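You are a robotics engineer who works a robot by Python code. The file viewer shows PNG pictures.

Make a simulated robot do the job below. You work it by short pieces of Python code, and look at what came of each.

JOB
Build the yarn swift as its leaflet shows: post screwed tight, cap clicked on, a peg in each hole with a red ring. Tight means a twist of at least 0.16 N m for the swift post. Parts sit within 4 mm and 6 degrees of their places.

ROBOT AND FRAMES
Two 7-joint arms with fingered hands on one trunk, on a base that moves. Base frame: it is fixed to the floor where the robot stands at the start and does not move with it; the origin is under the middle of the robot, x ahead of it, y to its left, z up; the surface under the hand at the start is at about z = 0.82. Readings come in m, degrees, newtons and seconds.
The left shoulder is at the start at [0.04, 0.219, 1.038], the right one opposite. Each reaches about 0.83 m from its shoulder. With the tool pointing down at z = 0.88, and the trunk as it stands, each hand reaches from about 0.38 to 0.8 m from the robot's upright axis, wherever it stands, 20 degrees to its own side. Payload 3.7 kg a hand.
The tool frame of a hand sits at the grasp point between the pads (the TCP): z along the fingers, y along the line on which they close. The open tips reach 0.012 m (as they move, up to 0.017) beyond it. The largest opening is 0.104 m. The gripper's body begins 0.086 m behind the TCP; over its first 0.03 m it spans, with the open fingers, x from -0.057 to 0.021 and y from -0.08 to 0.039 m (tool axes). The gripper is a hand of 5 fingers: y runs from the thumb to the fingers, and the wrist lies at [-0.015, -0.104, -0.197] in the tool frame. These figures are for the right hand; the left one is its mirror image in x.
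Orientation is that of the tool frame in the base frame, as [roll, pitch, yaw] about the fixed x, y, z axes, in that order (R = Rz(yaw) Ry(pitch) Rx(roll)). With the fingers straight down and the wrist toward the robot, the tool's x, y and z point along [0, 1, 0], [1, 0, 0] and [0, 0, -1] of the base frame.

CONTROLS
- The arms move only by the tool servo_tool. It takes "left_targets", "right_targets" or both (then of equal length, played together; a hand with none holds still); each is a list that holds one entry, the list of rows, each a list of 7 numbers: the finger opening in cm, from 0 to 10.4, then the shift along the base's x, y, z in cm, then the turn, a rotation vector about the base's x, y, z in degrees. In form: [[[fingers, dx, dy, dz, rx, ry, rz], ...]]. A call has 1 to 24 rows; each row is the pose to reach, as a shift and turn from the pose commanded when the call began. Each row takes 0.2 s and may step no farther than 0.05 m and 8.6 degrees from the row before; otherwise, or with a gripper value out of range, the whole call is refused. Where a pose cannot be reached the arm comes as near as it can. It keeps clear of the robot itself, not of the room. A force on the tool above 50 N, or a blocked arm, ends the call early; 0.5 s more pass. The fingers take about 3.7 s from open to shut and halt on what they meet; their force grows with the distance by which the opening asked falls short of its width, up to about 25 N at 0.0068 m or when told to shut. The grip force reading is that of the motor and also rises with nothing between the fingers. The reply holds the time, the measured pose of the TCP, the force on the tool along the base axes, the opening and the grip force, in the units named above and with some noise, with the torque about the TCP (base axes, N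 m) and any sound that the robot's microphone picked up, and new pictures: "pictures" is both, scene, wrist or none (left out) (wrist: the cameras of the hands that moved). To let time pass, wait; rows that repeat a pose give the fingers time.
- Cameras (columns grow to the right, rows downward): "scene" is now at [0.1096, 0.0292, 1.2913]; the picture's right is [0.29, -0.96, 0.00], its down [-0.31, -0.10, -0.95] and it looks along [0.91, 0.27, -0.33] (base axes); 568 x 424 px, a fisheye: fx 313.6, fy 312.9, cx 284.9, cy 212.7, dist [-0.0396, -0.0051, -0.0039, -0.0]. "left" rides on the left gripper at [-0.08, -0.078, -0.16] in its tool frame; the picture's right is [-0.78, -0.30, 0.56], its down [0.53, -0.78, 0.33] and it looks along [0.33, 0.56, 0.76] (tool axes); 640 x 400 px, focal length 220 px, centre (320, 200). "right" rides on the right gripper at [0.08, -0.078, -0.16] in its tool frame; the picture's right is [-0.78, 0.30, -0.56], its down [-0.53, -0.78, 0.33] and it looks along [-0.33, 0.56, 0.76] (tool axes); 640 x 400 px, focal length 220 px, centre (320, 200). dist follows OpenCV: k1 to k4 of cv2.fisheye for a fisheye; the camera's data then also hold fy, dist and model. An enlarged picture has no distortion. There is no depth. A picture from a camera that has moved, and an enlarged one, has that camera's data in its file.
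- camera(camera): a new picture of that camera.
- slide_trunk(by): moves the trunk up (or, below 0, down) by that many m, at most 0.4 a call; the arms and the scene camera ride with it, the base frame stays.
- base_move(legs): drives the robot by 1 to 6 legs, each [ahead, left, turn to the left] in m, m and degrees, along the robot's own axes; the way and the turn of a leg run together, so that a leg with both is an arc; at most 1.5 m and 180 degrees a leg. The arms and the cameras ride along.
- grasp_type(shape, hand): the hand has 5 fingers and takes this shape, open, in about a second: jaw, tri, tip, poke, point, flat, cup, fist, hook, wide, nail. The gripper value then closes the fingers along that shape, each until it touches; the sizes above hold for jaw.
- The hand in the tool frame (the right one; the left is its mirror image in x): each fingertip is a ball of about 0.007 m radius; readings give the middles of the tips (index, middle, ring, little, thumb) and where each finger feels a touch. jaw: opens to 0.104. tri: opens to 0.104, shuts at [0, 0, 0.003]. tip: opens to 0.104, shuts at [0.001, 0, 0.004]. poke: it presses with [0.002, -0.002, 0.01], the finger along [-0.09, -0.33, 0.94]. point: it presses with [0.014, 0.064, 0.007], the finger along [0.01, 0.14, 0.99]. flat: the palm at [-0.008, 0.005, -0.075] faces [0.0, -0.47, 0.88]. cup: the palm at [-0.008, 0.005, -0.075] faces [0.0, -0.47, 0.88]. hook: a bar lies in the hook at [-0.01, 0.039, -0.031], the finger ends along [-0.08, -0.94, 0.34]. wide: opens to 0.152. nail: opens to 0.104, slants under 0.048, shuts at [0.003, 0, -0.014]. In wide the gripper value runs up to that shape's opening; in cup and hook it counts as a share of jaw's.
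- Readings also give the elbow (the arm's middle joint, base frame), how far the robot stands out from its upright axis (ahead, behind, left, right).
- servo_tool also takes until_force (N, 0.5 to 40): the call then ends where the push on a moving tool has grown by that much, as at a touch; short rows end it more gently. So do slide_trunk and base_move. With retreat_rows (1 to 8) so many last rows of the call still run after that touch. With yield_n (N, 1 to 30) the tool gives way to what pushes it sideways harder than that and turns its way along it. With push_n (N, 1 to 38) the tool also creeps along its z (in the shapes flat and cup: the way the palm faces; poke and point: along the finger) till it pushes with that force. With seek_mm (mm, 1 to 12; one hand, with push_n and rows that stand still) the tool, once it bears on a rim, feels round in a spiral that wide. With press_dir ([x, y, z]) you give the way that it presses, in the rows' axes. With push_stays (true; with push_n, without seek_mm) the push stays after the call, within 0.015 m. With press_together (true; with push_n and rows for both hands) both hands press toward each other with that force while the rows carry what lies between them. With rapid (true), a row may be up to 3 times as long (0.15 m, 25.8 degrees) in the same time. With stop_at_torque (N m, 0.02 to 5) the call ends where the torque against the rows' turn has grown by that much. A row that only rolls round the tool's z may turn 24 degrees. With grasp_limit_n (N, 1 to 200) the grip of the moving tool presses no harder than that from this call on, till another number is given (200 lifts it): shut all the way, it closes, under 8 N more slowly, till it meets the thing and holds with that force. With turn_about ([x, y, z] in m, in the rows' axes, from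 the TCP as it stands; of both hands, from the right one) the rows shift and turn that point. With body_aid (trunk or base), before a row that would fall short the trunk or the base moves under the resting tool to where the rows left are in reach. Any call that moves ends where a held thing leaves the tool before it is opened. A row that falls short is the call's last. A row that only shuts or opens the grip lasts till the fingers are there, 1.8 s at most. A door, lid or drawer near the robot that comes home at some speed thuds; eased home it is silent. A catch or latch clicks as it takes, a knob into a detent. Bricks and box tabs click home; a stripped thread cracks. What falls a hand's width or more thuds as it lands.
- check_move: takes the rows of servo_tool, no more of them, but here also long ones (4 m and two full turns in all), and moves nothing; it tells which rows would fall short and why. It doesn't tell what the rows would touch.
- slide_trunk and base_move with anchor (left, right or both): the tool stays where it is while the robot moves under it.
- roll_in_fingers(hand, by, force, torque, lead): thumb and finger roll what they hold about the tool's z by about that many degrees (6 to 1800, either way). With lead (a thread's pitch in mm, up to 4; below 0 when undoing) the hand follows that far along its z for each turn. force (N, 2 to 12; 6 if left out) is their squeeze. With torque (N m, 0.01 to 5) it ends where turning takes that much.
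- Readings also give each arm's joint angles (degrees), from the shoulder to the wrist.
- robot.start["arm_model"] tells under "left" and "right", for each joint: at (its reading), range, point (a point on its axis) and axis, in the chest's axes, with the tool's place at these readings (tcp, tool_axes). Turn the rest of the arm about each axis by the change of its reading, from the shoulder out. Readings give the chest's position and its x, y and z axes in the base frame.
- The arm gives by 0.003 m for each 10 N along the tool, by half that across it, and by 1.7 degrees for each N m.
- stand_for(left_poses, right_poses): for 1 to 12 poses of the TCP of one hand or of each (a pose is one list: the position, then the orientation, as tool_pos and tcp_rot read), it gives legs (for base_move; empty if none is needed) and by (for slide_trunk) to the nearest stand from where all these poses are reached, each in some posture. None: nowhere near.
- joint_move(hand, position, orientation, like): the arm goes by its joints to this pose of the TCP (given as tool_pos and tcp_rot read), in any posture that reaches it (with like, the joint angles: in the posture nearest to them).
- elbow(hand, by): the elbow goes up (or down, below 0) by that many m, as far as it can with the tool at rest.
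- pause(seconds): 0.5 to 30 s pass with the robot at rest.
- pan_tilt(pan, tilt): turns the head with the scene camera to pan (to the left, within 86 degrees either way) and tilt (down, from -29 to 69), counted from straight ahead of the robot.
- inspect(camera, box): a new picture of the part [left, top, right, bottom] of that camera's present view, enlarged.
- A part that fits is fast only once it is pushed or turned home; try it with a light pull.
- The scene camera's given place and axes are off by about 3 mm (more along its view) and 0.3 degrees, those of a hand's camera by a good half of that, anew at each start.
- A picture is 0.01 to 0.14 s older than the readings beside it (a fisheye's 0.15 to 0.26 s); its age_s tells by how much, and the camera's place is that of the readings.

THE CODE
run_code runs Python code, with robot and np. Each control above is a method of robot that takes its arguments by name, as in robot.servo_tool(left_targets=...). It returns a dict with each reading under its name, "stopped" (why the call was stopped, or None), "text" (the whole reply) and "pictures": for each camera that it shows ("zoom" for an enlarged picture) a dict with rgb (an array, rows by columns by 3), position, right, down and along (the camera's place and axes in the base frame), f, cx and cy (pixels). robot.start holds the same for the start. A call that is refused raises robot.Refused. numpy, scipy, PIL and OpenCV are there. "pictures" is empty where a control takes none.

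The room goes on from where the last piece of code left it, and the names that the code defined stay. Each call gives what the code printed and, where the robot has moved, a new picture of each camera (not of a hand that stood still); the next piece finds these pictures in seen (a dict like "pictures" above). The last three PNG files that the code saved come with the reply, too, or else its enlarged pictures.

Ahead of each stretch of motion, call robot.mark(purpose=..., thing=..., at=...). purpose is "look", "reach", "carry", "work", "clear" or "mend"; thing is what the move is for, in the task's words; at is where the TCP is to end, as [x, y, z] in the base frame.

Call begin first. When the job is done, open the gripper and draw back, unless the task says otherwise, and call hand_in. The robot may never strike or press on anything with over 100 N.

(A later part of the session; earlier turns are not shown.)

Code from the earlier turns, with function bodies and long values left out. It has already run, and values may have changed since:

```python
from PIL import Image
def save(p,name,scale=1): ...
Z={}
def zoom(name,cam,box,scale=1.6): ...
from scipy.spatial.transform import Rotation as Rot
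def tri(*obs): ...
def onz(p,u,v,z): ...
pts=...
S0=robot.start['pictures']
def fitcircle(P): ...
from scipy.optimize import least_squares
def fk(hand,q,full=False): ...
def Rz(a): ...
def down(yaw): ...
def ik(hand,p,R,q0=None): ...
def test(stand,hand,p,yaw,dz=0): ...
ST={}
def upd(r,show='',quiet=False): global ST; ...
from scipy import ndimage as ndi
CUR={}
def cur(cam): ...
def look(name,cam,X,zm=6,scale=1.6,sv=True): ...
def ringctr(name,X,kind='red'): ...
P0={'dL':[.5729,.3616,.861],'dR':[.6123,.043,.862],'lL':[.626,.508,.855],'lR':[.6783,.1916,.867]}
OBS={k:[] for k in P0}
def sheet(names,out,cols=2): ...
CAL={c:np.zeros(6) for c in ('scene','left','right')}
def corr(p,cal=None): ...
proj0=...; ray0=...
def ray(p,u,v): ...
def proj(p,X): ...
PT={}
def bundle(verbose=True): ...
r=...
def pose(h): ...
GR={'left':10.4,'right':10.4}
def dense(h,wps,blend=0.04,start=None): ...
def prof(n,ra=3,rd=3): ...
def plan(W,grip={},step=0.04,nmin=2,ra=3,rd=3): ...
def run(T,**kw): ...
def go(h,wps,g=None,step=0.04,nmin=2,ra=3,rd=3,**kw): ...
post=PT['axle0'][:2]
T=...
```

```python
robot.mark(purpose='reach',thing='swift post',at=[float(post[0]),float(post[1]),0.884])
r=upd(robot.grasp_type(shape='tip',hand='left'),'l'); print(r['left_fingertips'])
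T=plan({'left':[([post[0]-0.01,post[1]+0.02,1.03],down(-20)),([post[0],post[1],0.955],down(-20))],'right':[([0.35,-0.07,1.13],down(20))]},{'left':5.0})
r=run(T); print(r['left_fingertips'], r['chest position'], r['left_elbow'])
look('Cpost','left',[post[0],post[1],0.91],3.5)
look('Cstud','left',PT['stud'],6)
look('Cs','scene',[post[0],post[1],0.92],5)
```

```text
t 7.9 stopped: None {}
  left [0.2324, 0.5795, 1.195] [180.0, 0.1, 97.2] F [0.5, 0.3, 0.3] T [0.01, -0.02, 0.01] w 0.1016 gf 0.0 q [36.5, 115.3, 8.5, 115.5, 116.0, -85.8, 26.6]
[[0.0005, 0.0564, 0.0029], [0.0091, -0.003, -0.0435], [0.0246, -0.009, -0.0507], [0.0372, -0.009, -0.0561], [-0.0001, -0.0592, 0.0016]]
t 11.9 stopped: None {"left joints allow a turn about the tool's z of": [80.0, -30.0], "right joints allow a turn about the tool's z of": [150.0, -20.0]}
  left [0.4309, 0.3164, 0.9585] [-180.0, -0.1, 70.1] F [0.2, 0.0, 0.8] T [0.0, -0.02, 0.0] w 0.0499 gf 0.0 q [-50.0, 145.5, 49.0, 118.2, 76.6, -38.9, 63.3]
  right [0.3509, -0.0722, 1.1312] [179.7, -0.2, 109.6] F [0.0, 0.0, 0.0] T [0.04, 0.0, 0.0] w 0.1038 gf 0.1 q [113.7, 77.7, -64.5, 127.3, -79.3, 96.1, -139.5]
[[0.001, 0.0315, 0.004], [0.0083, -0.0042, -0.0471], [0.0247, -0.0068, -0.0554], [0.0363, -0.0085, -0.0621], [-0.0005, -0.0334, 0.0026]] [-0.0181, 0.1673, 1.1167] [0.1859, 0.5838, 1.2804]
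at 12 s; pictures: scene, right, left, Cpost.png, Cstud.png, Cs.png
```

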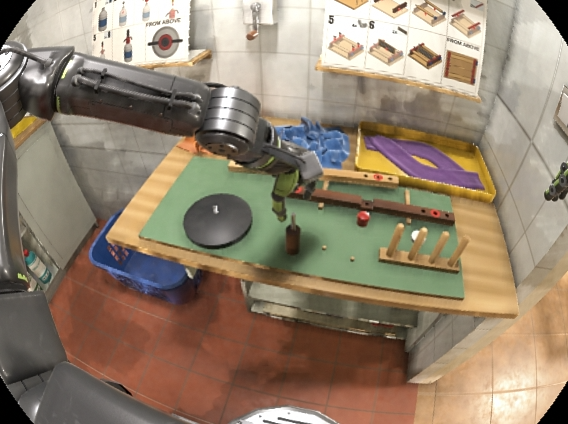

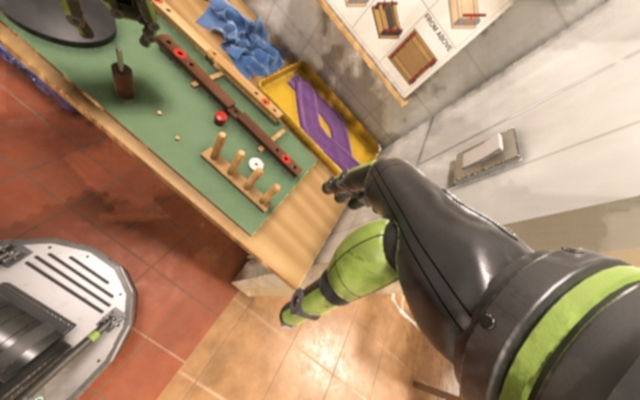

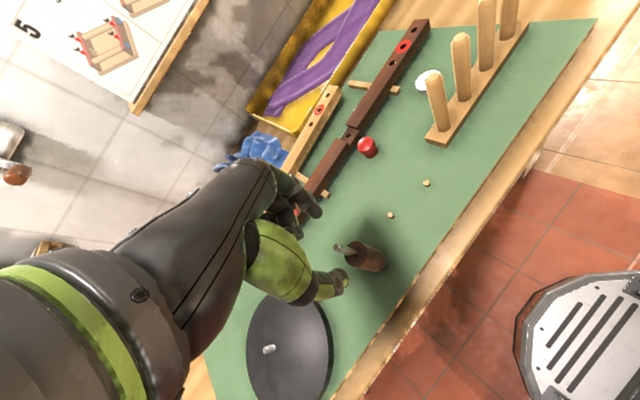

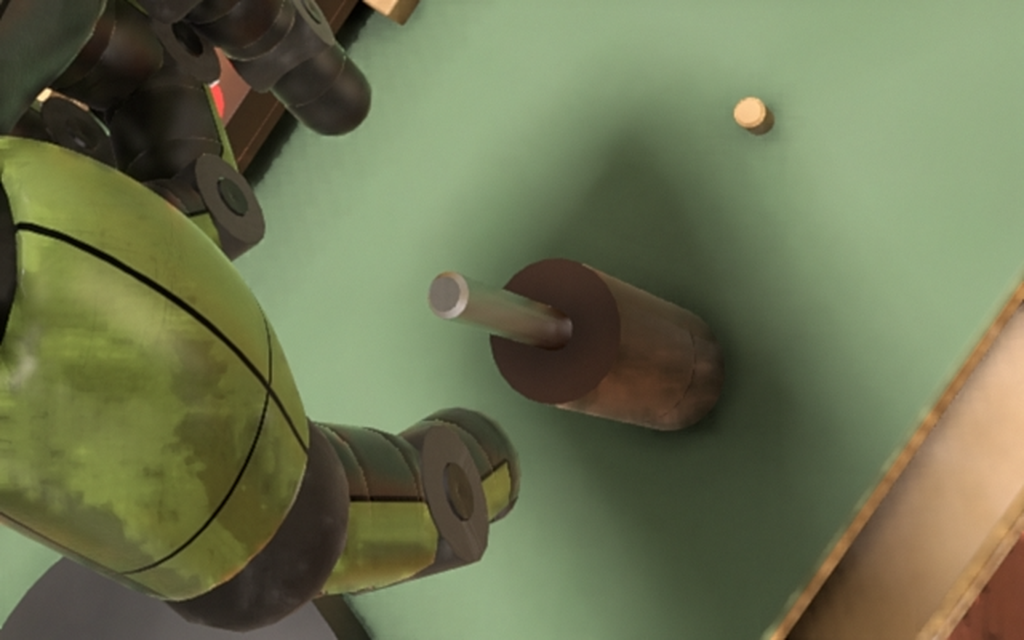

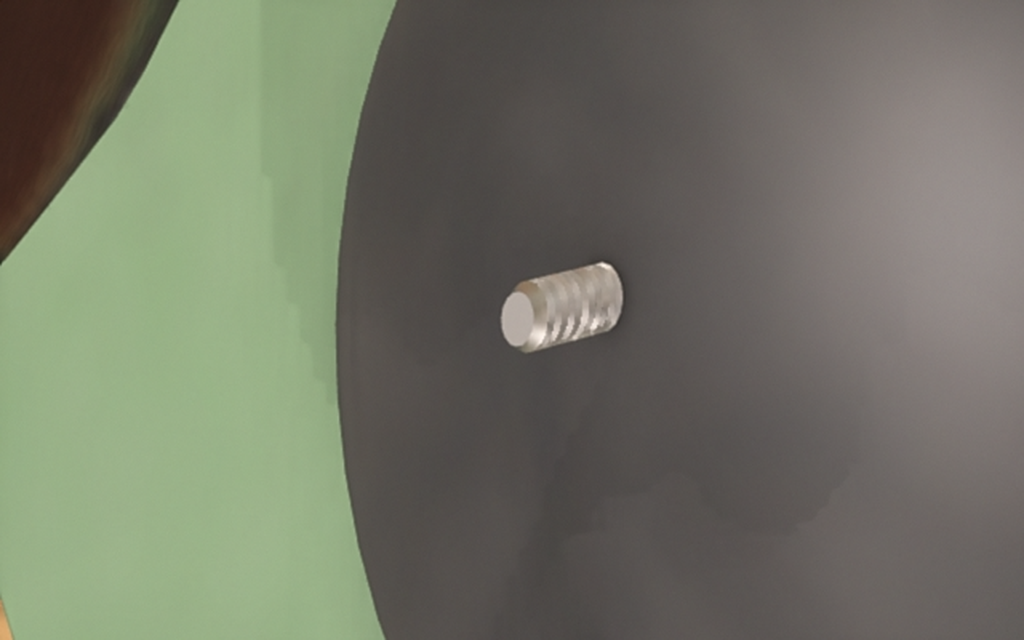

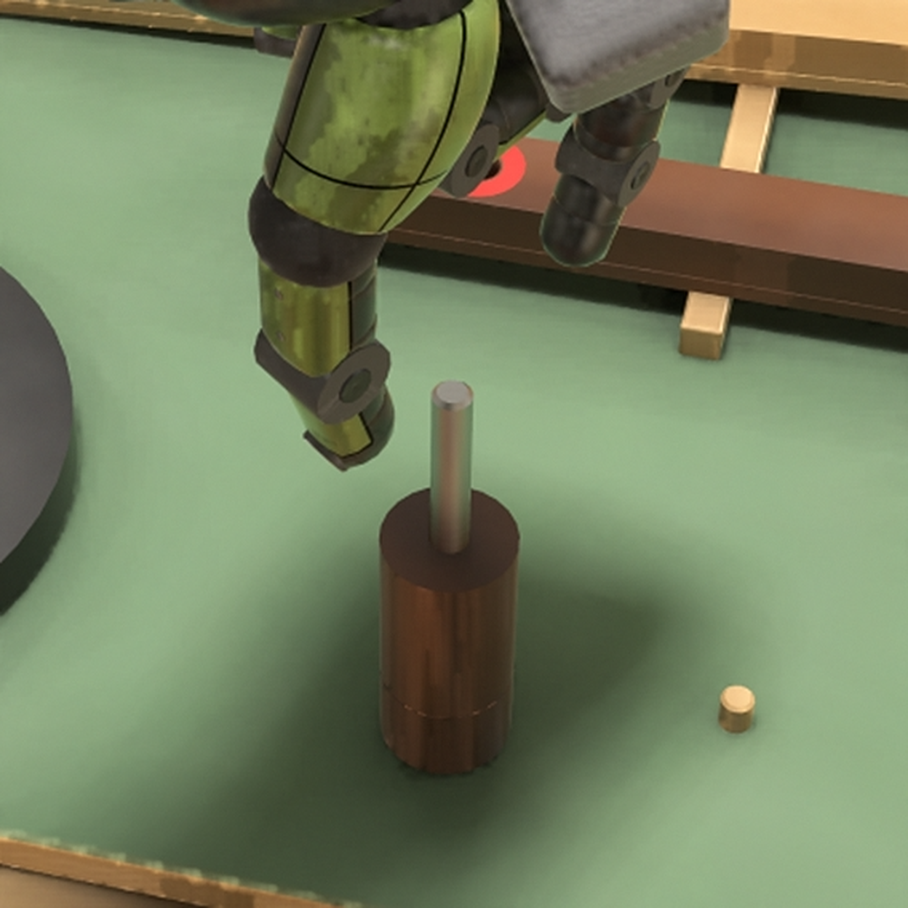

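```python
OBS['axle0']+=[('Cpost',445,294),('Cs',452,393)]
OBS['stud']+=[('Cstud',517,319)]
def addrings(tag,cams,keys=('dL','dR','lL','lR')):
    for k in keys:
        for cam in cams:
            n=f'{tag}{k}{cam}'
            if look(n,cam,PT[k],sv=False) is None: continue
            c=ringctr(n,PT[k])
            if c and np.linalg.norm(np.array(c)-proj(n,PT[k]))<15: OBS[k].append((n,)+c)
addrings('C',('left','right','scene'))
bundle()
p,R=pose('left')
for n in ('Cpost','Cs'): print(proj(n,p+R@np.array(ST['left_fingertips'][0])),proj(n,p+R@np.array(ST['left_fingertips'][4])))
# tool pose from the camera's data
def camtool(h,c,p,R): 
    B=np.array([c['right'],c['down'],c['along']]).T; return R.T@(c['position']-p),R.T@B
print(camtool('left',Z['Cpost'],p,R))
print(camtool('left',S0['left'],np.array(robot.start['left_tool_pos']),Rot.from_euler('xyz',robot.start['left_tcp_rot'],degrees=True).as_matrix()))
look('Cr','right',[post[0],post[1],0.93],4)
```

```text
scene [4.3  2.91 1.92] [ 0.033 -0.076  0.282] sd [1.33 1.52 0.57]
left [ 2.88 -0.37 -1.3 ] [-0.186  0.048  0.014] sd [1.2  1.02 0.9 ]
right [ 0.56  0.76 -1.73] [ 0.01   0.093 -0.12 ] sd [1.08 1.08 1.2 ]
dL [0.5703 0.359  0.8613] sd [1.  1.  1.3] [0.1 0.1 0.3 0.3 0.3 0.2 0.3 0.3 0.8]
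dR [0.6117 0.0412 0.8611] sd [0.9 1.  1.5] [0.4 0.2 0.4 0.6 0.2 0.5 0.5]
lL [0.6242 0.5052 0.8536] sd [1.3 1.2 1.6] [0.2 0.6 0.3 0.5 0.8]
lR [0.6766 0.19   0.8665] sd [1.  1.  1.5] [0.3 0.2 0.2 0.4 0.5 1.  0.5 0.3 0.5 0.7]
stud [0.4399 0.4896 0.8822] sd [1.1 1.1 1.3] [0.5 0.1 0.1 0.7 0.9 0.1]
axle0 [0.4298 0.316  0.9347] sd [0.9 1.  1.3] [0.2 0.2 0.2 0.3 0.  0.7 0.1 0.7]
dark ctr [0.5914 0.2002 0.8514] sd [1.3 1.  1.6] [0.1 0.2 0.1]
washer [0.5458 0.0718 0.8425] sd [1.1 1.  1.6] [0.2 0.2 0.3]
cap [0.5472 0.1996 0.8584] sd [1.2 1.  1.5] [0.2 0.5 0.5]
peg1 [0.4745 0.1292 0.9303] sd [1.  1.  1.4] [0.2 0.2 0.2]
peg2 [0.48   0.0844 0.9306] sd [1.  1.  1.4] [0.1 0.  0.1]
peg3 [0.4857 0.0397 0.9303] sd [1.  1.  1.4] [0.1 0.1 0.1]
peg4 [ 0.4907 -0.0047  0.931 ] sd [1.1 1.  1.5] [0.2 0.1]
light ctr [0.6514 0.3479 0.859 ] sd [1.5 1.2 1.7] [0.3 0.1 0.3]
[316.7691 110.7612] [446.4441 476.0402]
[555.1181 226.4919] [334.4766 414.2207]
(array([-0.0799, -0.0756, -0.1596]), array([[-0.7774,  0.5332,  0.3336],
       [-0.2947, -0.7773,  0.5558],
       [ 0.5556,  0.3337,  0.7614]]))
(array([-0.0789, -0.0781, -0.1601]), array([[-0.7763,  0.5347,  0.3338],
       [-0.2944, -0.7759,  0.5579],
       [ 0.5574,  0.3349,  0.7597]]))
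at 12 s; pictures: Cr.png
```

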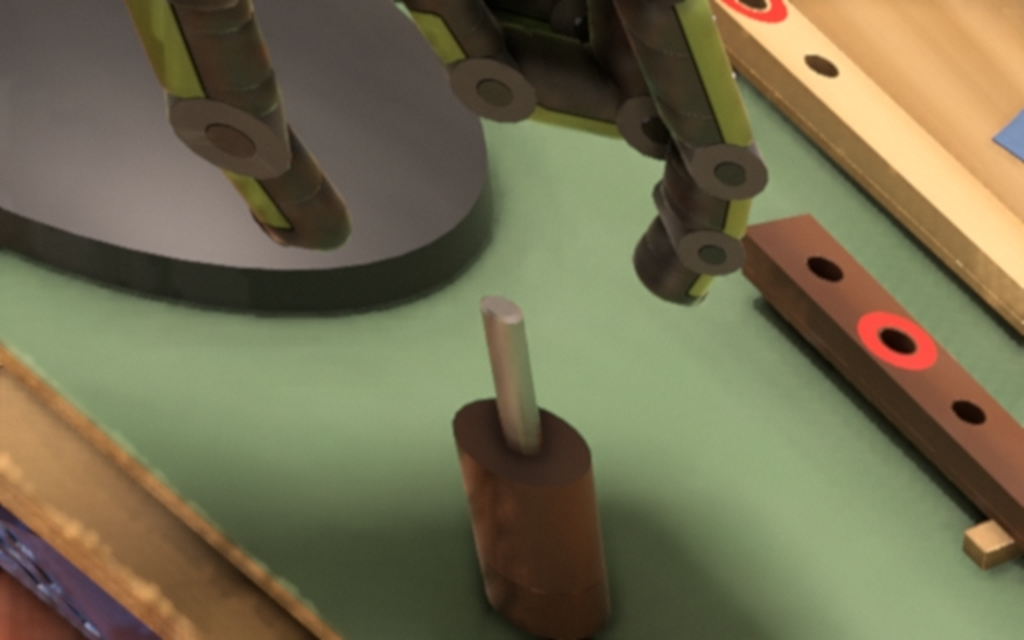

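```python
print(camtool('right',S0['right'],np.array(robot.start['right_tool_pos']),Rot.from_euler('xyz',robot.start['right_tcp_rot'],degrees=True).as_matrix()))
print(camtool('left',Z['Bleft'],np.array([0.2332, 0.5802, 1.1942]),Rot.from_euler('xyz',[179.9, 0.1, 97.1],degrees=True).as_matrix()))
print(camtool('right',Z['Bright'],np.array([0.3965, 0.2542, 1.1786]),Rot.from_euler('xyz',[-179.9, 0.1, 97.3],degrees=True).as_matrix()))
print(Z['Cpost']['position'],Z['Cstud']['position'],cur('left')['position'])
def orth(B): U,_,Vt=np.linalg.svd(B); return U@Vt
ML=orth(np.array([[-0.7769,0.5340,0.3337],[-0.2946,-0.7766,0.5568],[0.5565,0.3343,0.7606]]))
MR=np.diag([-1,1,1])@ML@np.diag([-1,1,1])
MOUNT={'left':(np.array([-0.0797,-0.078,-0.160]),ML),'right':(np.array([0.0797,-0.078,-0.160]),MR)}
def toolof(c,h=None):
    h=h or c['cam']; t,M=MOUNT[h]; R=orth(np.array([c['right'],c['down'],c['along']]).T)@M.T
    return c['position']-R@t,R
def pose(h): return toolof(cur(h),h)
def eul(R): return np.round(Rot.from_matrix(R).as_euler('xyz',degrees=True),2)
p,R=pose('left'); print(p,eul(R))
X,e=tri(('Cpost',329,94),('Cs',577,230),('Cr',672,264)); print('index tip',X,e,R.T@(X-p))
X,e=tri(('Cpost',445,294),('Cs',452,393),('Cr',501,308)); print('axle',X,e,R.T@(X-p))
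from PIL import ImageDraw
def circ(c,r,ax=(0,0,1),n=40):
    ax=np.array(ax,float); ax/=np.linalg.norm(ax); a=np.cross(ax,[1,0.01,0]); a/=np.linalg.norm(a); b=np.cross(ax,a)
    return [np.array(c)+r*(a*np.cos(t)+b*np.sin(t)) for t in np.linspace(0,2*np.pi,n)]
def over(name,curves=(),balls=(),out=None):
    p=Z[name]; im=Image.fromarray(p['rgb']); s=p['scale']; im=im.resize((int(im.width*s),int(im.height*s)),Image.LANCZOS); d=ImageDraw.Draw(im); q=corr(p)
    cs=list(curves)+[circ(c,r,np.array(c)-q['position']) for c,r in balls]
    for i,c in enumerate(cs):
        for X in c:
            u,v=proj0(q,X); d.ellipse([u-1,v-1,u+1,v+1],fill=['cyan','yellow','magenta','blue','white'][i%5])
    im.save((out or name)+'.png')
tips=[(p+R@np.array(t),0.007) for t in ST['left_fingertips']]
for n in ('Cpost','Cs','Cr'): over(n,[circ(PT['axle0']-[0,0,0.042],0.014),circ(PT['axle0']-[0,0,0.102],0.014)],tips)
```

```text
(array([ 0.0792, -0.0774, -0.1592]), array([[-0.7781, -0.5331, -0.332 ],
       [ 0.2953, -0.7771,  0.5558],
       [-0.5544,  0.3345,  0.7621]]))
(array([-0.0796, -0.0763, -0.1594]), array([[-0.7759,  0.5356,  0.3332],
       [-0.2983, -0.7771,  0.5543],
       [ 0.5557,  0.3307,  0.7627]]))
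(array([ 0.0813, -0.0773, -0.1601]), array([[-0.7764, -0.533 , -0.3361],
       [ 0.294 , -0.7782,  0.5549],
       [-0.5574,  0.3321,  0.7609]]))
[0.3325 0.2667 1.118 ] [0.3325 0.2667 1.118 ] [0.3325 0.2667 1.118 ]
[0.4328 0.3154 0.958 ] [-179.94   -0.06   70.14]
index tip [0.4598 0.3023 0.9566] [0.3568 0.6043 0.7247] [-0.0031  0.0298  0.0013]
axle [0.4288 0.3155 0.9363] [0.2667 0.4283 0.6912] [-0.0013 -0.0038  0.0217]
at 12 s; pictures: Cpost.png, Cs.png, Cr.png
```

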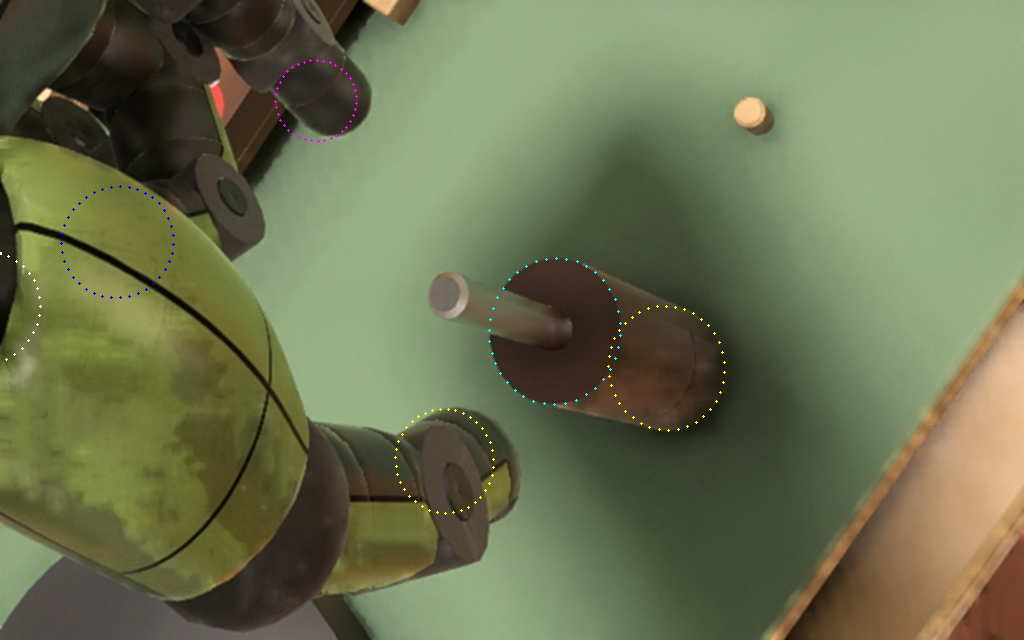

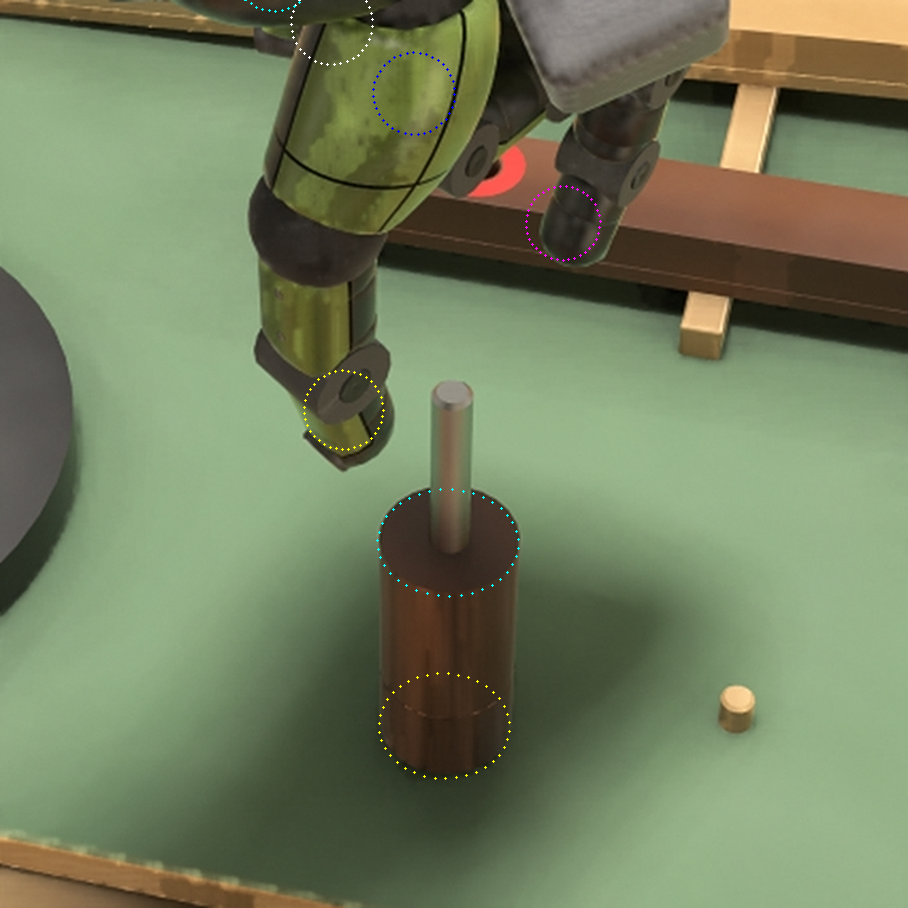

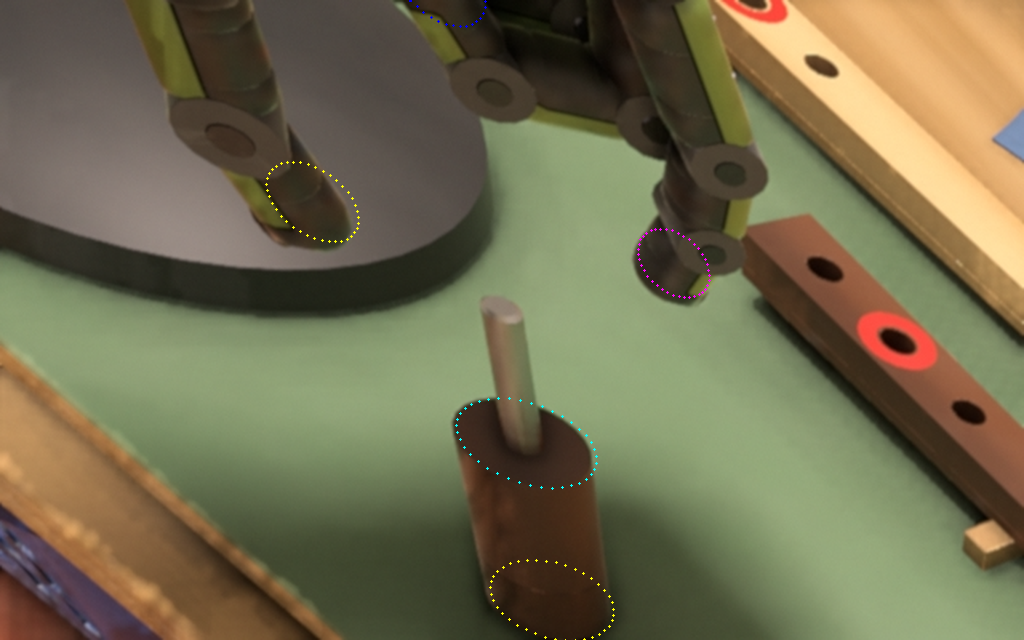

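```python
from scipy.sparse import lil_matrix
TOOLOBS=[('Cpost',330,94,np.array([0.001,0.0315,0.004]),0.0006),('Cpost',464,462,np.array([-0.0005,-0.0334,0.0026]),0.0012)]
OBS['axle0']+=[('Cr',501,308)]
OBS['itip']=[('Cpost',330,94),('Cs',577,230),('Cr',672,264)]
def pkey(p): return (p['cam'],)+tuple(np.round(p['position'],4))
def bundle(verbose=True,sp=0.0004,sr=0.06):
    keys=[k for k in OBS if len(OBS[k])>=2]; cams=list(CAL)
    G=sorted({pkey(Z[o[0]]) for k in keys for o in OBS[k]}); gi={g:i for i,g in enumerate(G)}
    rows=[(i,)+o for i,k in enumerate(keys) for o in OBS[k]]
    def loc(n,u,v):
        p=dict(Z[n]); p.update(right=np.eye(3)[0],down=np.eye(3)[1],along=np.eye(3)[2]); return ray0(p,u,v)[1]
    D=np.array([loc(*r[1:]) for r in rows]); B=np.array([orth(np.array([Z[r[1]][a] for a in('right','down','along')]).T) for r in rows]); O=np.array([Z[r[1]]['position'] for r in rows])
    ci=np.array([cams.index(Z[r[1]]['cam']) for r in rows]); ki=np.array([r[0] for r in rows]); g=np.array([gi[pkey(Z[r[1]])] for r in rows])
    nk=len(keys); x0=np.r_[np.concatenate([CAL[c] for c in cams]),np.concatenate([tri(*OBS[k])[0] for k in keys]),np.zeros(6*len(G))]
    sig=np.r_[[.003,.003,.005]+[np.radians(.3)]*3,([.0018,.0018,.0028]+[np.radians(.18)]*3)*2]
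    sg=np.tile([sp]*3+[np.radians(sr)]*3,len(G))
    def f(x):
        c=x[:18].reshape(3,6); X=x[18:18+3*nk].reshape(-1,3); e=x[18+3*nk:].reshape(-1,6); t=c[ci]+e[g]
        o=O+np.einsum('nij,nj->ni',B,t[:,:3]); d=np.einsum('nij,nj->ni',B,Rot.from_rotvec(t[:,3:]).apply(D)); w=X[ki]-o
        res=[x[:18]/sig,e.ravel()/sg,(np.cross(w,d)/(0.0001+0.0004*np.linalg.norm(w,axis=1))[:,None]).ravel()]
        for n,u,v,Xt,s in TOOLOBS:
            h=Z[n]['cam']; cc=c[cams.index(h)]; t0,M=MOUNT[h]
            res.append(np.cross(Xt-(t0+M@cc[:3]),M@Rot.from_rotvec(cc[3:]).apply(loc(n,u,v)))/s)
        return np.concatenate(res)
    s=least_squares(f,x0,x_scale=0.001,loss='soft_l1',f_scale=2); x=s.x
    cov=np.sqrt(np.diag(np.linalg.inv(s.jac.T@s.jac))); print('cost',s.cost)
    for i,c in enumerate(cams):
        CAL[c]=x[6*i:6*i+6]; print(c,np.round(CAL[c][:3]*1000,2),np.round(np.degrees(CAL[c][3:]),3),'sd',np.round(cov[6*i:6*i+3]*1000,2))
    for i,k in enumerate(keys):
        PT[k]=x[18+3*i:21+3*i]
        if verbose: print(k,PT[k],'sd',np.round(cov[18+3*i:21+3*i]*1000,1))
    if verbose:
        for gg,e in zip(G,x[18+3*nk:].reshape(-1,6)): print(gg[0],np.array(gg[1:]),np.round(e[:3]*1000,1),np.round(np.degrees(e[3:]),2))
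MOUNT={'left':(np.array([-0.0797,-0.0776,-0.1597]),ML),'right':(np.array([0.0797,-0.0776,-0.1597]),MR)}
bundle()
p,R=pose('left'); print(p,eul(R)); X=onz('Cpost',445,294,PT['axle0'][2]); print(X,R.T@(X-p))
```

```text
cost 27.617314587814665
scene [1.97 2.4  2.48] [ 0.099 -0.024  0.23 ] sd [0.93 1.1  1.16]
left [ 0.28  0.93 -0.71] [-0.103  0.092 -0.01 ] sd [0.56 0.59 1.23]
right [-0.26 -0.22 -1.08] [ 0.103  0.065 -0.036] sd [0.91 0.88 1.18]
dL [0.5712 0.3611 0.8618] sd [1.2 0.8 1.5]
dR [0.6121 0.0432 0.862 ] sd [1.3 0.8 1.4]
lL [0.6254 0.5074 0.8541] sd [1.4 1.  1.7]
lR [0.6775 0.1919 0.8672] sd [1.3 0.8 1.5]
stud [0.4413 0.4921 0.8818] sd [1.  0.8 1.5]
axle0 [0.4307 0.3181 0.935 ] sd [0.9 0.7 1.3]
dark ctr [0.5918 0.2022 0.8525] sd [1.3 0.8 1.6]
washer [0.5461 0.074  0.8436] sd [1.3 0.8 1.6]
cap [0.5477 0.2017 0.8593] sd [1.2 0.7 1.5]
peg1 [0.4751 0.1313 0.931 ] sd [1.1 0.7 1.4]
peg2 [0.4805 0.0865 0.9314] sd [1.1 0.7 1.4]
peg3 [0.4862 0.0418 0.9313] sd [1.1 0.8 1.4]
peg4 [ 0.4914 -0.0025  0.9316] sd [1.2 0.8 1.5]
light ctr [0.6517 0.3498 0.8602] sd [1.5 0.9 1.7]
itip [0.4616 0.3048 0.9555] sd [1.1 0.7 1.5]
left [0.167  0.492  1.3536] [-0.2  0.2 -0.1] [-0.01 -0.03 -0.06]
left [0.2236 0.2982 1.2752] [-0.1 -0.2  0.1] [0.   0.02 0.02]
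left [0.3325 0.2667 1.118 ] [ 0.3 -0.  -0.1] [0.01 0.02 0.04]
right [ 0.2504 -0.0218  1.2922] [0.  0.1 0.2] [-0.01  0.04  0.03]
right [0.3097 0.3253 1.3387] [ 0.  -0.1  0.3] [ 0.01  0.01 -0.  ]
right [0.3464 0.1132 1.2586] [-0.1  0.  -0.7] [ 0.02 -0.04 -0.03]
scene [0.0757 0.2023 1.3302] [ 0.1 -0.  -0.1] [ 0.02  0.02 -0.02]
scene [0.0765 0.1985 1.3289] [-0.  0.  0.] [-0.02 -0.01  0.02]
scene [0.1096 0.0292 1.2913] [-0.  0.  0.] [ 0.   -0.01  0.01]
[0.4325 0.3155 0.9583] [-179.94   -0.06   70.14]
[0.4312 0.3185 0.935 ] [ 0.0024 -0.0021  0.0233]
at 12 s; pictures: none, as the robot has not moved
```

```python
Rp=down(-20); ax=np.array([0.4311,0.3184,0.910])-Rp@np.array([0.0004,-0.0004,0])
T=plan({'left':[(ax,Rp)]},{'left':2.2},step=0.014); print(robot.check_move(**T)['text'])
r=run(T); print(r['left_fingertips'])
p,R=pose('left'); print(ax,p,eul(R))
look('Dpost','left',[.431,.318,0.91],4)
look('Ds','scene',[.431,.318,0.91],6)
tips=[(p+R@np.array(t),0.007) for t in ST['left_fingertips']]
for n in ('Dpost','Ds'): over(n,[circ(PT['axle0']-[0,0,0.042],0.014),circ(PT['axle0']-[0,0,0.102],0.014),circ(PT['axle0'],0.003)],[tips[0],tips[4]])
```

```text
every row is in reach
left fingertips at the last pose, as now bent (base frame): [[0.46, 0.308, 0.903], [0.43, 0.329, 0.954], [0.432, 0.345, 0.963], [0.435, 0.356, 0.969], [0.399, 0.331, 0.904]]
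t 13.7 stopped: None {"left joints allow a turn about the tool's z of": [10.0, -20.0]}
  left [0.4313, 0.3193, 0.9069] [180.0, -0.1, 70.0] F [-0.6, 0.2, -0.2] T [0.01, -0.02, 0.02] w 0.021 gf 0.0 q [-56.9, 145.7, 47.0, 118.8, 63.4, -37.5, 72.0]
[[0.0001, 0.0179, 0.0038], [0.0083, -0.0042, -0.0471], [0.0247, -0.0068, -0.0554], [0.0363, -0.0085, -0.0621], [0.0003, -0.0188, 0.0025]]
[0.4313 0.3179 0.91  ] [0.4321 0.319  0.9077] [-179.88   -0.2    70.  ]
at 14 s; pictures: scene, left, Dpost.png, Ds.png
```

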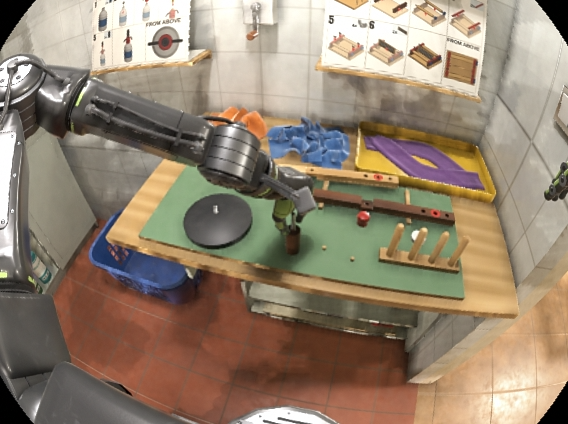

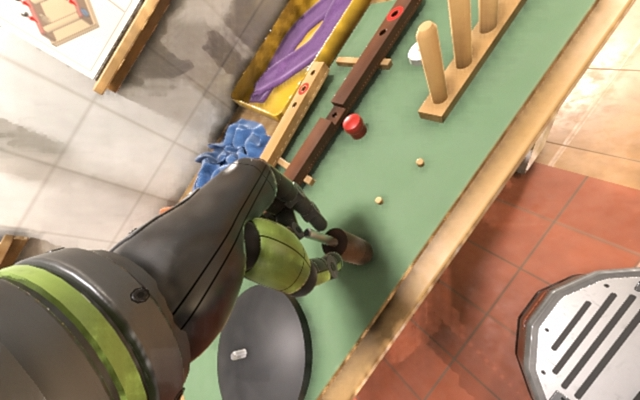

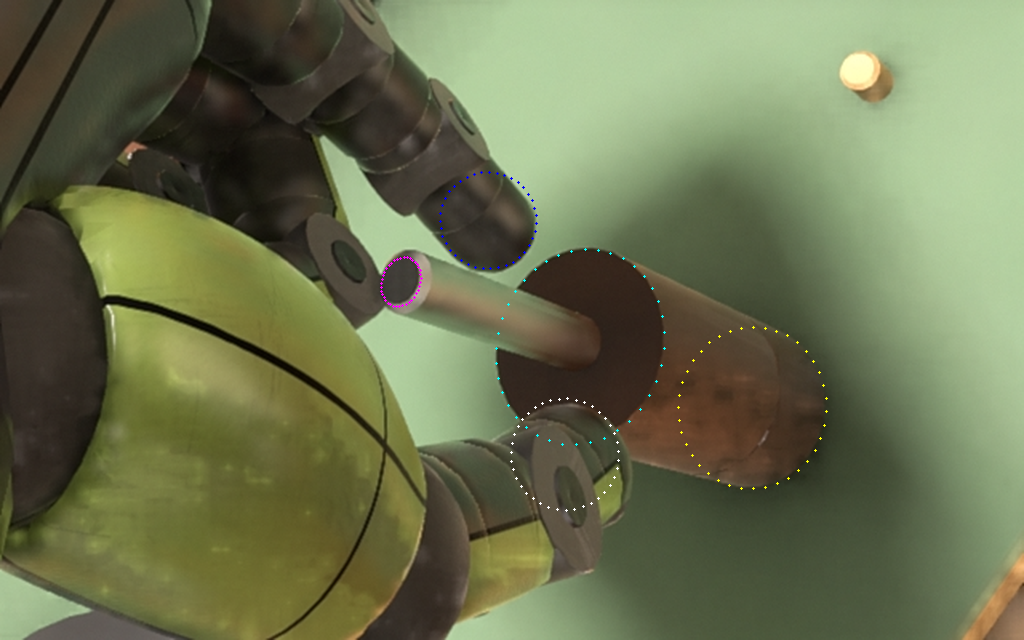

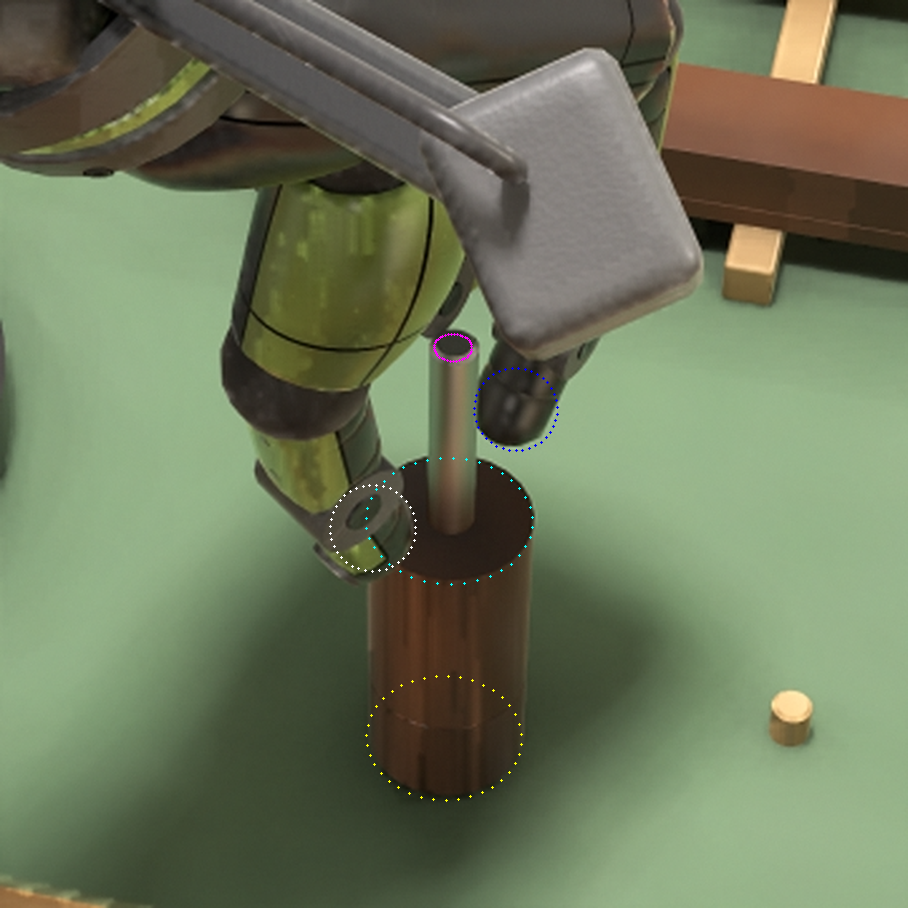

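```python
def rel(h,rows,**kw):
    return run({h+'_targets':[[[float(a) for a in (list(x)+[0]*7)[:7]] for x in rows]]},**kw)
r=rel('left',[[1.8,-0.11,-0.12,0.15],[1.2,-0.11,-0.12,0.15],[0,-0.11,-0.12,0.15]],grasp_limit_n=12); print(r['left_fingertips'])
p,R=pose('left'); print(p,eul(R))
look('Epost','left',[.431,.318,0.90],4)
tips=[(p+R@np.array(t),0.007) for t in ST['left_fingertips']]
for n in ('Epost',): over(n,[circ(PT['axle0']-[0,0,0.042],0.014),circ(PT['axle0']-[0,0,0.102],0.014),circ(PT['axle0'],0.003)],[tips[0],tips[4]])
```

```text
t 15.4 stopped: None {'left_mean force': [-0.03, 0.32, 0.0], 'left_touch': [[-0.0007, 0.0045, 0.0025], None, None, None, [-0.0018, -0.004, 0.0019]], 'right_mean force': [-0.26, -0.05, 0.35], "left joints allow a turn about the tool's z of": [10.0, -20.0]}
  left [0.4296, 0.3197, 0.9092] [180.0, 0.0, 70.1] F [0.8, 0.1, 1.5] T [0.0, 0.01, 0.0] w 0.0105 gf 12.2 q [-56.5, 145.7, 47.1, 119.0, 63.7, -37.7, 71.9]
[[-0.0009, 0.0086, 0.0025], [0.0084, -0.004, -0.0564], [0.0245, -0.0063, -0.0636], [0.0369, -0.0062, -0.0694], [-0.0001, -0.0098, 0.0017]]
[0.4304 0.3197 0.91  ] [-179.93   -0.09   70.06]
at 15 s; pictures: scene, left, Epost.png
```

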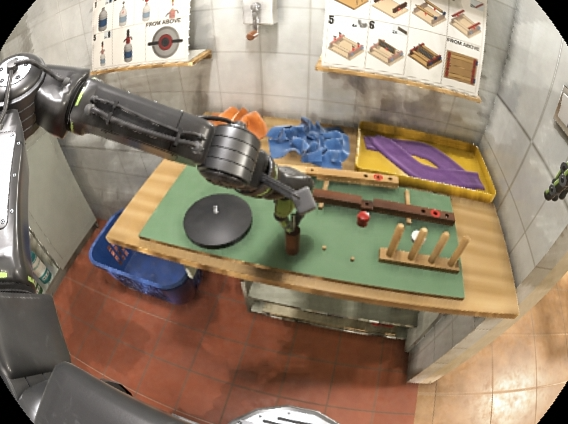

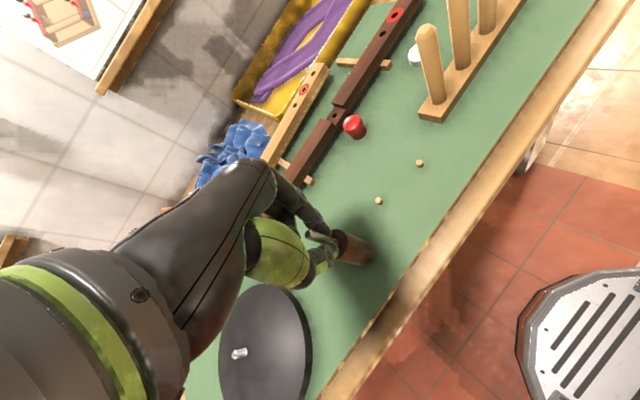

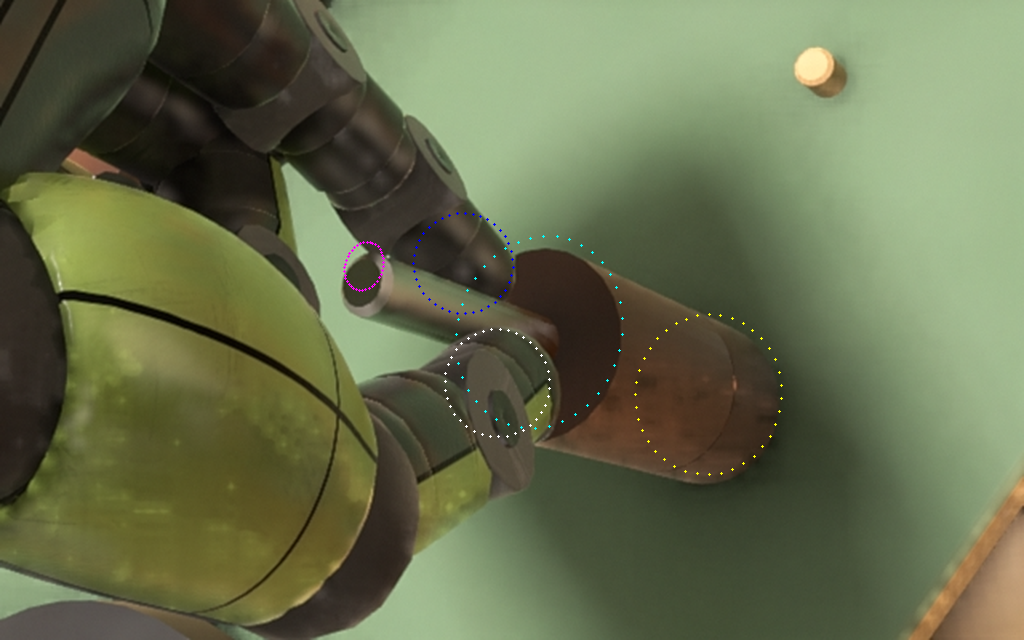

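```python
p,R=pose('left'); Rs=down(-45); S=PT['stud'].copy()
tg=np.array([S[0],S[1],0.966])-Rs@np.array([-0.001,0.0003,0])
robot.mark(purpose='carry',thing='swift post',at=[float(S[0]),float(S[1]),0.953])
T=plan({'left':[(p+[0,0,0.05],None,0.025),(tg+[0,-0.03,0.014],Rs,0.03),(tg,Rs)]},step=0.025,ra=4); print(len(T['left_targets'][0]),robot.check_move(**T)['text'])
r=run(T); print(r['left_fingertips'])
p,R=pose('left'); print(tg,p,eul(R))
look('Fl','left',S+[0,0,0.04],3.5)
look('Fs','scene',S+[0,0,0.03],6)
look('Fr','right',S+[0,0,0.0],5)
c=p+R@[-0.001,0.0003,0]
for n in ('Fl','Fs'): over(n,[circ(c-[0,0,0.017],0.014),circ(c-[0,0,0.077],0.014),circ(S,0.003)])
```

```text
13 every row is in reach
left fingertips at the last pose, as now bent (base frame): [[0.446, 0.485, 0.962], [0.444, 0.501, 1.021], [0.454, 0.513, 1.029], [0.463, 0.522, 1.034], [0.434, 0.498, 0.963]]
t 19.1 stopped: None {'left_touch': [[-0.001, 0.0041, 0.0028], None, None, None, [-0.0014, -0.0034, 0.002]], "left joints allow a turn about the tool's z of": [80.0, -140.0]}
  left [0.4391, 0.4912, 0.9646] [180.0, 0.3, 44.8] F [-0.1, -1.1, 0.0] T [-0.02, 0.0, -0.01] w 0.0092 gf 12.0 q [-53.3, 119.7, 48.8, 98.4, 124.8, -46.3, -30.8]
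[[-0.0009, 0.0086, 0.0025], [0.008, -0.0014, -0.0586], [0.025, -0.0051, -0.0649], [0.0369, -0.0064, -0.07], [-0.0011, -0.0099, 0.0021]]
[0.4418 0.493  0.966 ] [0.4391 0.4936 0.9645] [-179.88    0.25   44.75]
at 19 s; pictures: scene, left, Fr.png, Fl.png, Fs.png
```

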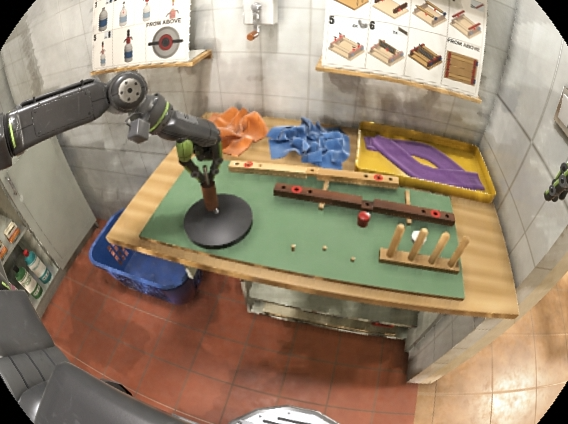

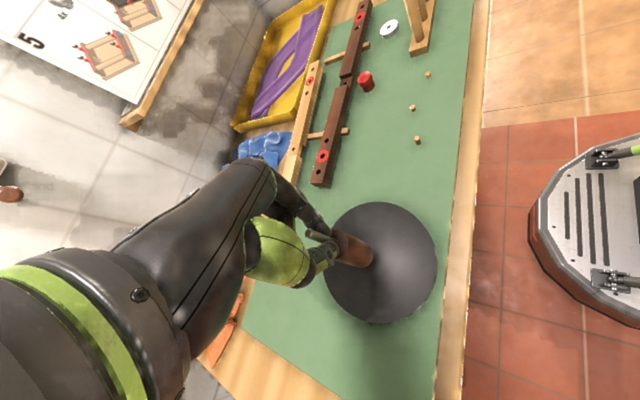

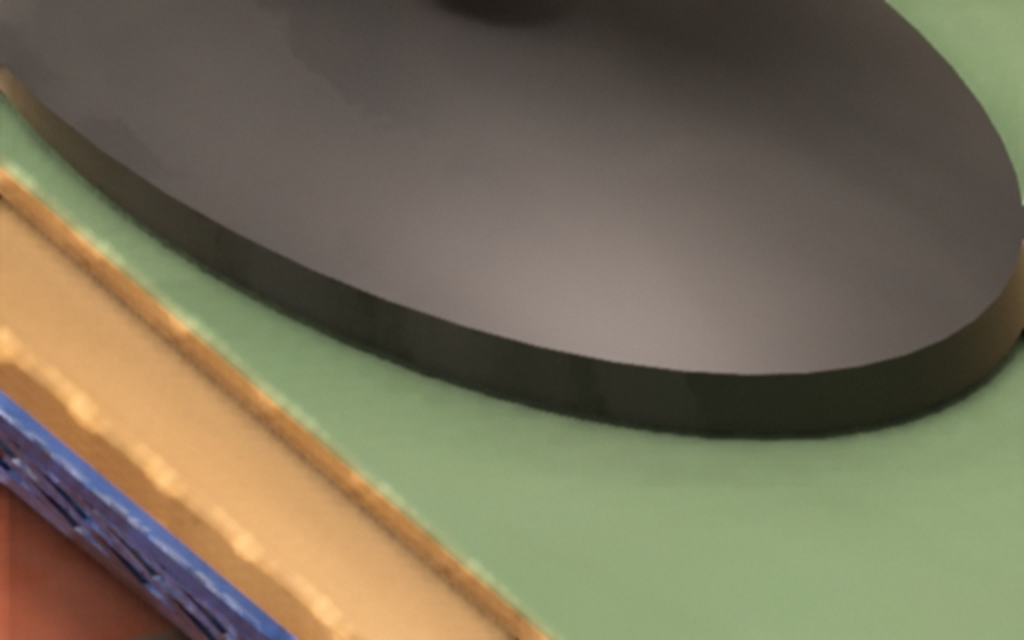

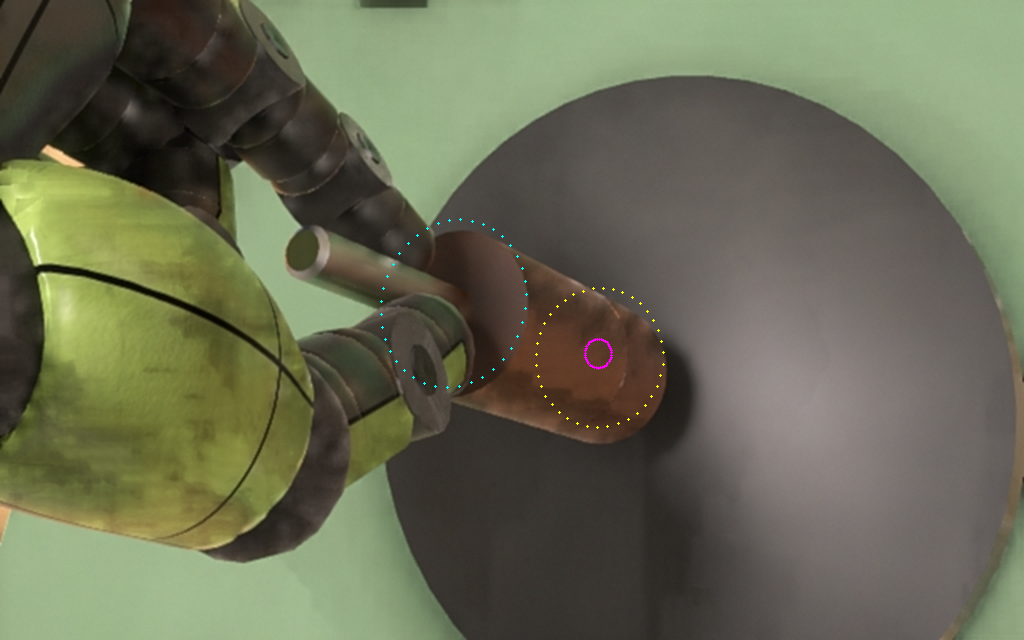

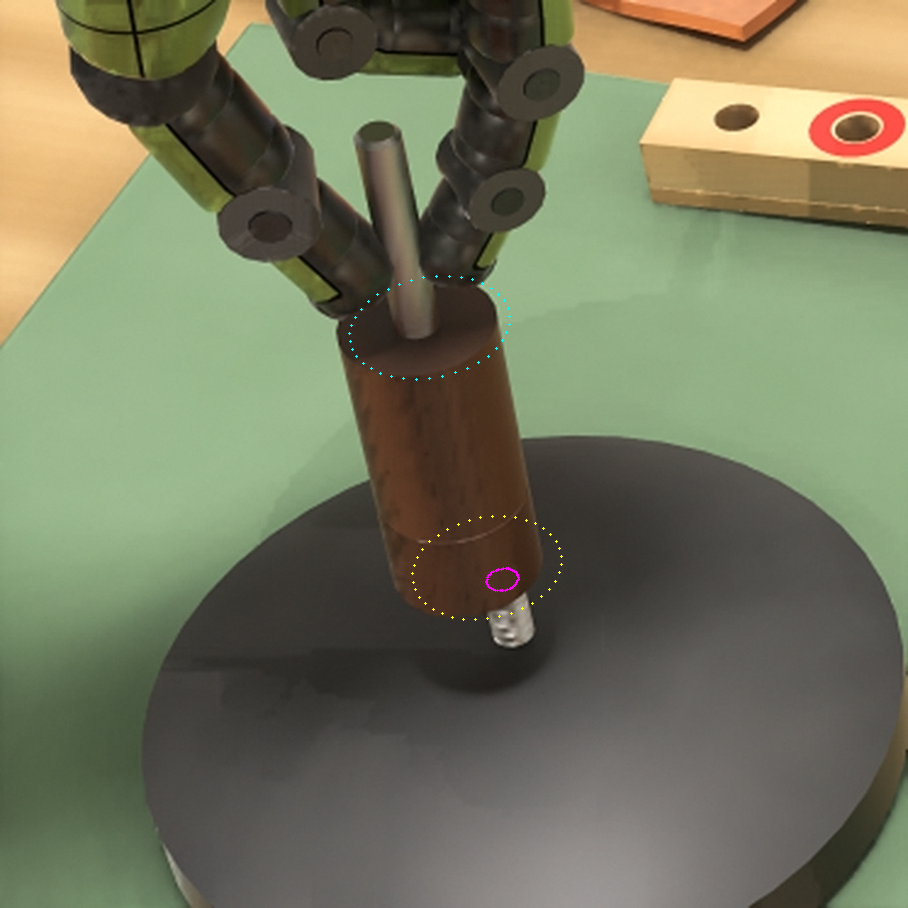

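```python
def fitrev(obs,x0,prior=(1,1,1,1,1)):
    # obs: (picture,u,v,height along axis,radius) ; radius 0 = point on the axis ; height None = side outline
    x0=np.r_[x0,0,0] if len(x0)==3 else np.array(x0); rs=[ray(*o[:3]) for o in obs]
    def f(x):
        a=np.array([x[3],x[4],1.]); a/=np.linalg.norm(a); res=[]
        for (o,d),ob in zip(rs,obs):
            h,r=ob[3:]
            if h is None:
                n=np.cross(d,a); res.append(abs((x[:3]-o)@n)/np.linalg.norm(n)-r); continue
            c=x[:3]+a*h
            if r==0: res+=list(np.cross(c-o,d))
            else: res.append(np.linalg.norm(o+d*((c-o)@a)/(d@a)-c)-r)
        return np.r_[np.array(res)/0.0003,(x-x0)/np.array(prior)]
    s=least_squares(f,x0,x_scale=0.001); return s.x,np.round(s.fun[:-5]*0.3,1)
ob=[('Fl',303,251,.102,0),('Fs',377,131,.102,0)]+[('Fl',u,v,0,.014) for u,v in[(666,372),(600,443),(647,421),(652,328)]]+[('Fl',u,v,.06,.014) for u,v in[(526,308),(458,230)]]+[('Fs',u,v,0,.014) for u,v in[(394,583),(450,617),(541,562),(505,606)]]+[('Fs',u,v,.06,.014) for u,v in[(337,332),(497,315),(410,377)]]
x,e=fitrev(ob,[.439,.495,.888]); print(x,np.degrees(x[3:]),e); print('in tool',R.T@(x[:3]-p))
print(fitrev([('Fl',u,v,0,.075) for u,v in[(690,75),(1017,420),(900,160),(520,135),(430,225),(405,540)]],[.441,.492,.85,0,0],(1,1,1,1e-5,1e-5)))
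print(fitrev([('Fs',u,v,0,.075) for u,v in[(142,750),(590,435),(904,690),(800,500),(250,555)]],[.441,.492,.85,0,0],(1,1,1e-3,1e-5,1e-5)))
print(onz('Fs',513,632,0.866),S)
```

```text
[ 0.4366  0.4956  0.8889  0.0082 -0.0222] [ 0.4703 -1.2696] [ 0.   0.3  0.   0.1 -0.2 -0.1  0.1 -0.1 -0.1  0.1 -0.2 -0.2  0.  -0.1 -0.2 -0.1 -0.2 -0.   0.2]
in tool [-0.0001 -0.0029  0.0756]
(array([ 0.4418,  0.4942,  0.8484,  0.    , -0.    ]), array([ 0.6,  0. , -0.2, -0.9,  0.5, -0. ]))
(array([ 0.4418,  0.4929,  0.8495, -0.    , -0.    ]), array([-0.1,  0.8,  0.2, -0.9, -0.3]))
[0.4423 0.4933 0.866 ] [0.4413 0.4921 0.8818]
at 19 s; pictures: none, as the robot has not moved
```

```python
r=rel('left',[[0,.24,-.03,-.15,-.6,-.23],[0,.48,-.06,-.4,-1.2,-.45]])
p,R=pose('left'); print(p,eul(R))
look('Gl','left',S+[0,0,0.04],3.5)
look('Gs','scene',S+[0,0,0.03],6)
c=p+R@[-0.0001,-0.0029,0.0756]; print(c)
for n in ('Gl','Gs'): over(n,[circ(c,0.014),circ(c+[0,0,0.06],0.014),circ([.442,.493,.866],0.004),circ([.442,.493,.85],0.075,n=120)])
```

```text
t 19.9 stopped: None {'left_touch': [[-0.001, 0.0042, 0.0033], None, None, None, [-0.001, -0.0041, 0.0022]], "left joints allow a turn about the tool's z of": [80.0, -30.0]}
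  left [0.4445, 0.4905, 0.9613] [178.7, 0.7, 44.7] F [-1.1, 1.2, 0.0] T [0.0, -0.01, -0.05] w 0.0092 gf 12.2 q [-53.0, 120.4, 47.1, 97.7, 127.5, -44.2, -33.2]
[0.4436 0.4921 0.9607] [178.79   0.77  44.69]
[0.4419 0.4922 0.8851]
at 20 s; pictures: scene, left, Gl.png, Gs.png
```

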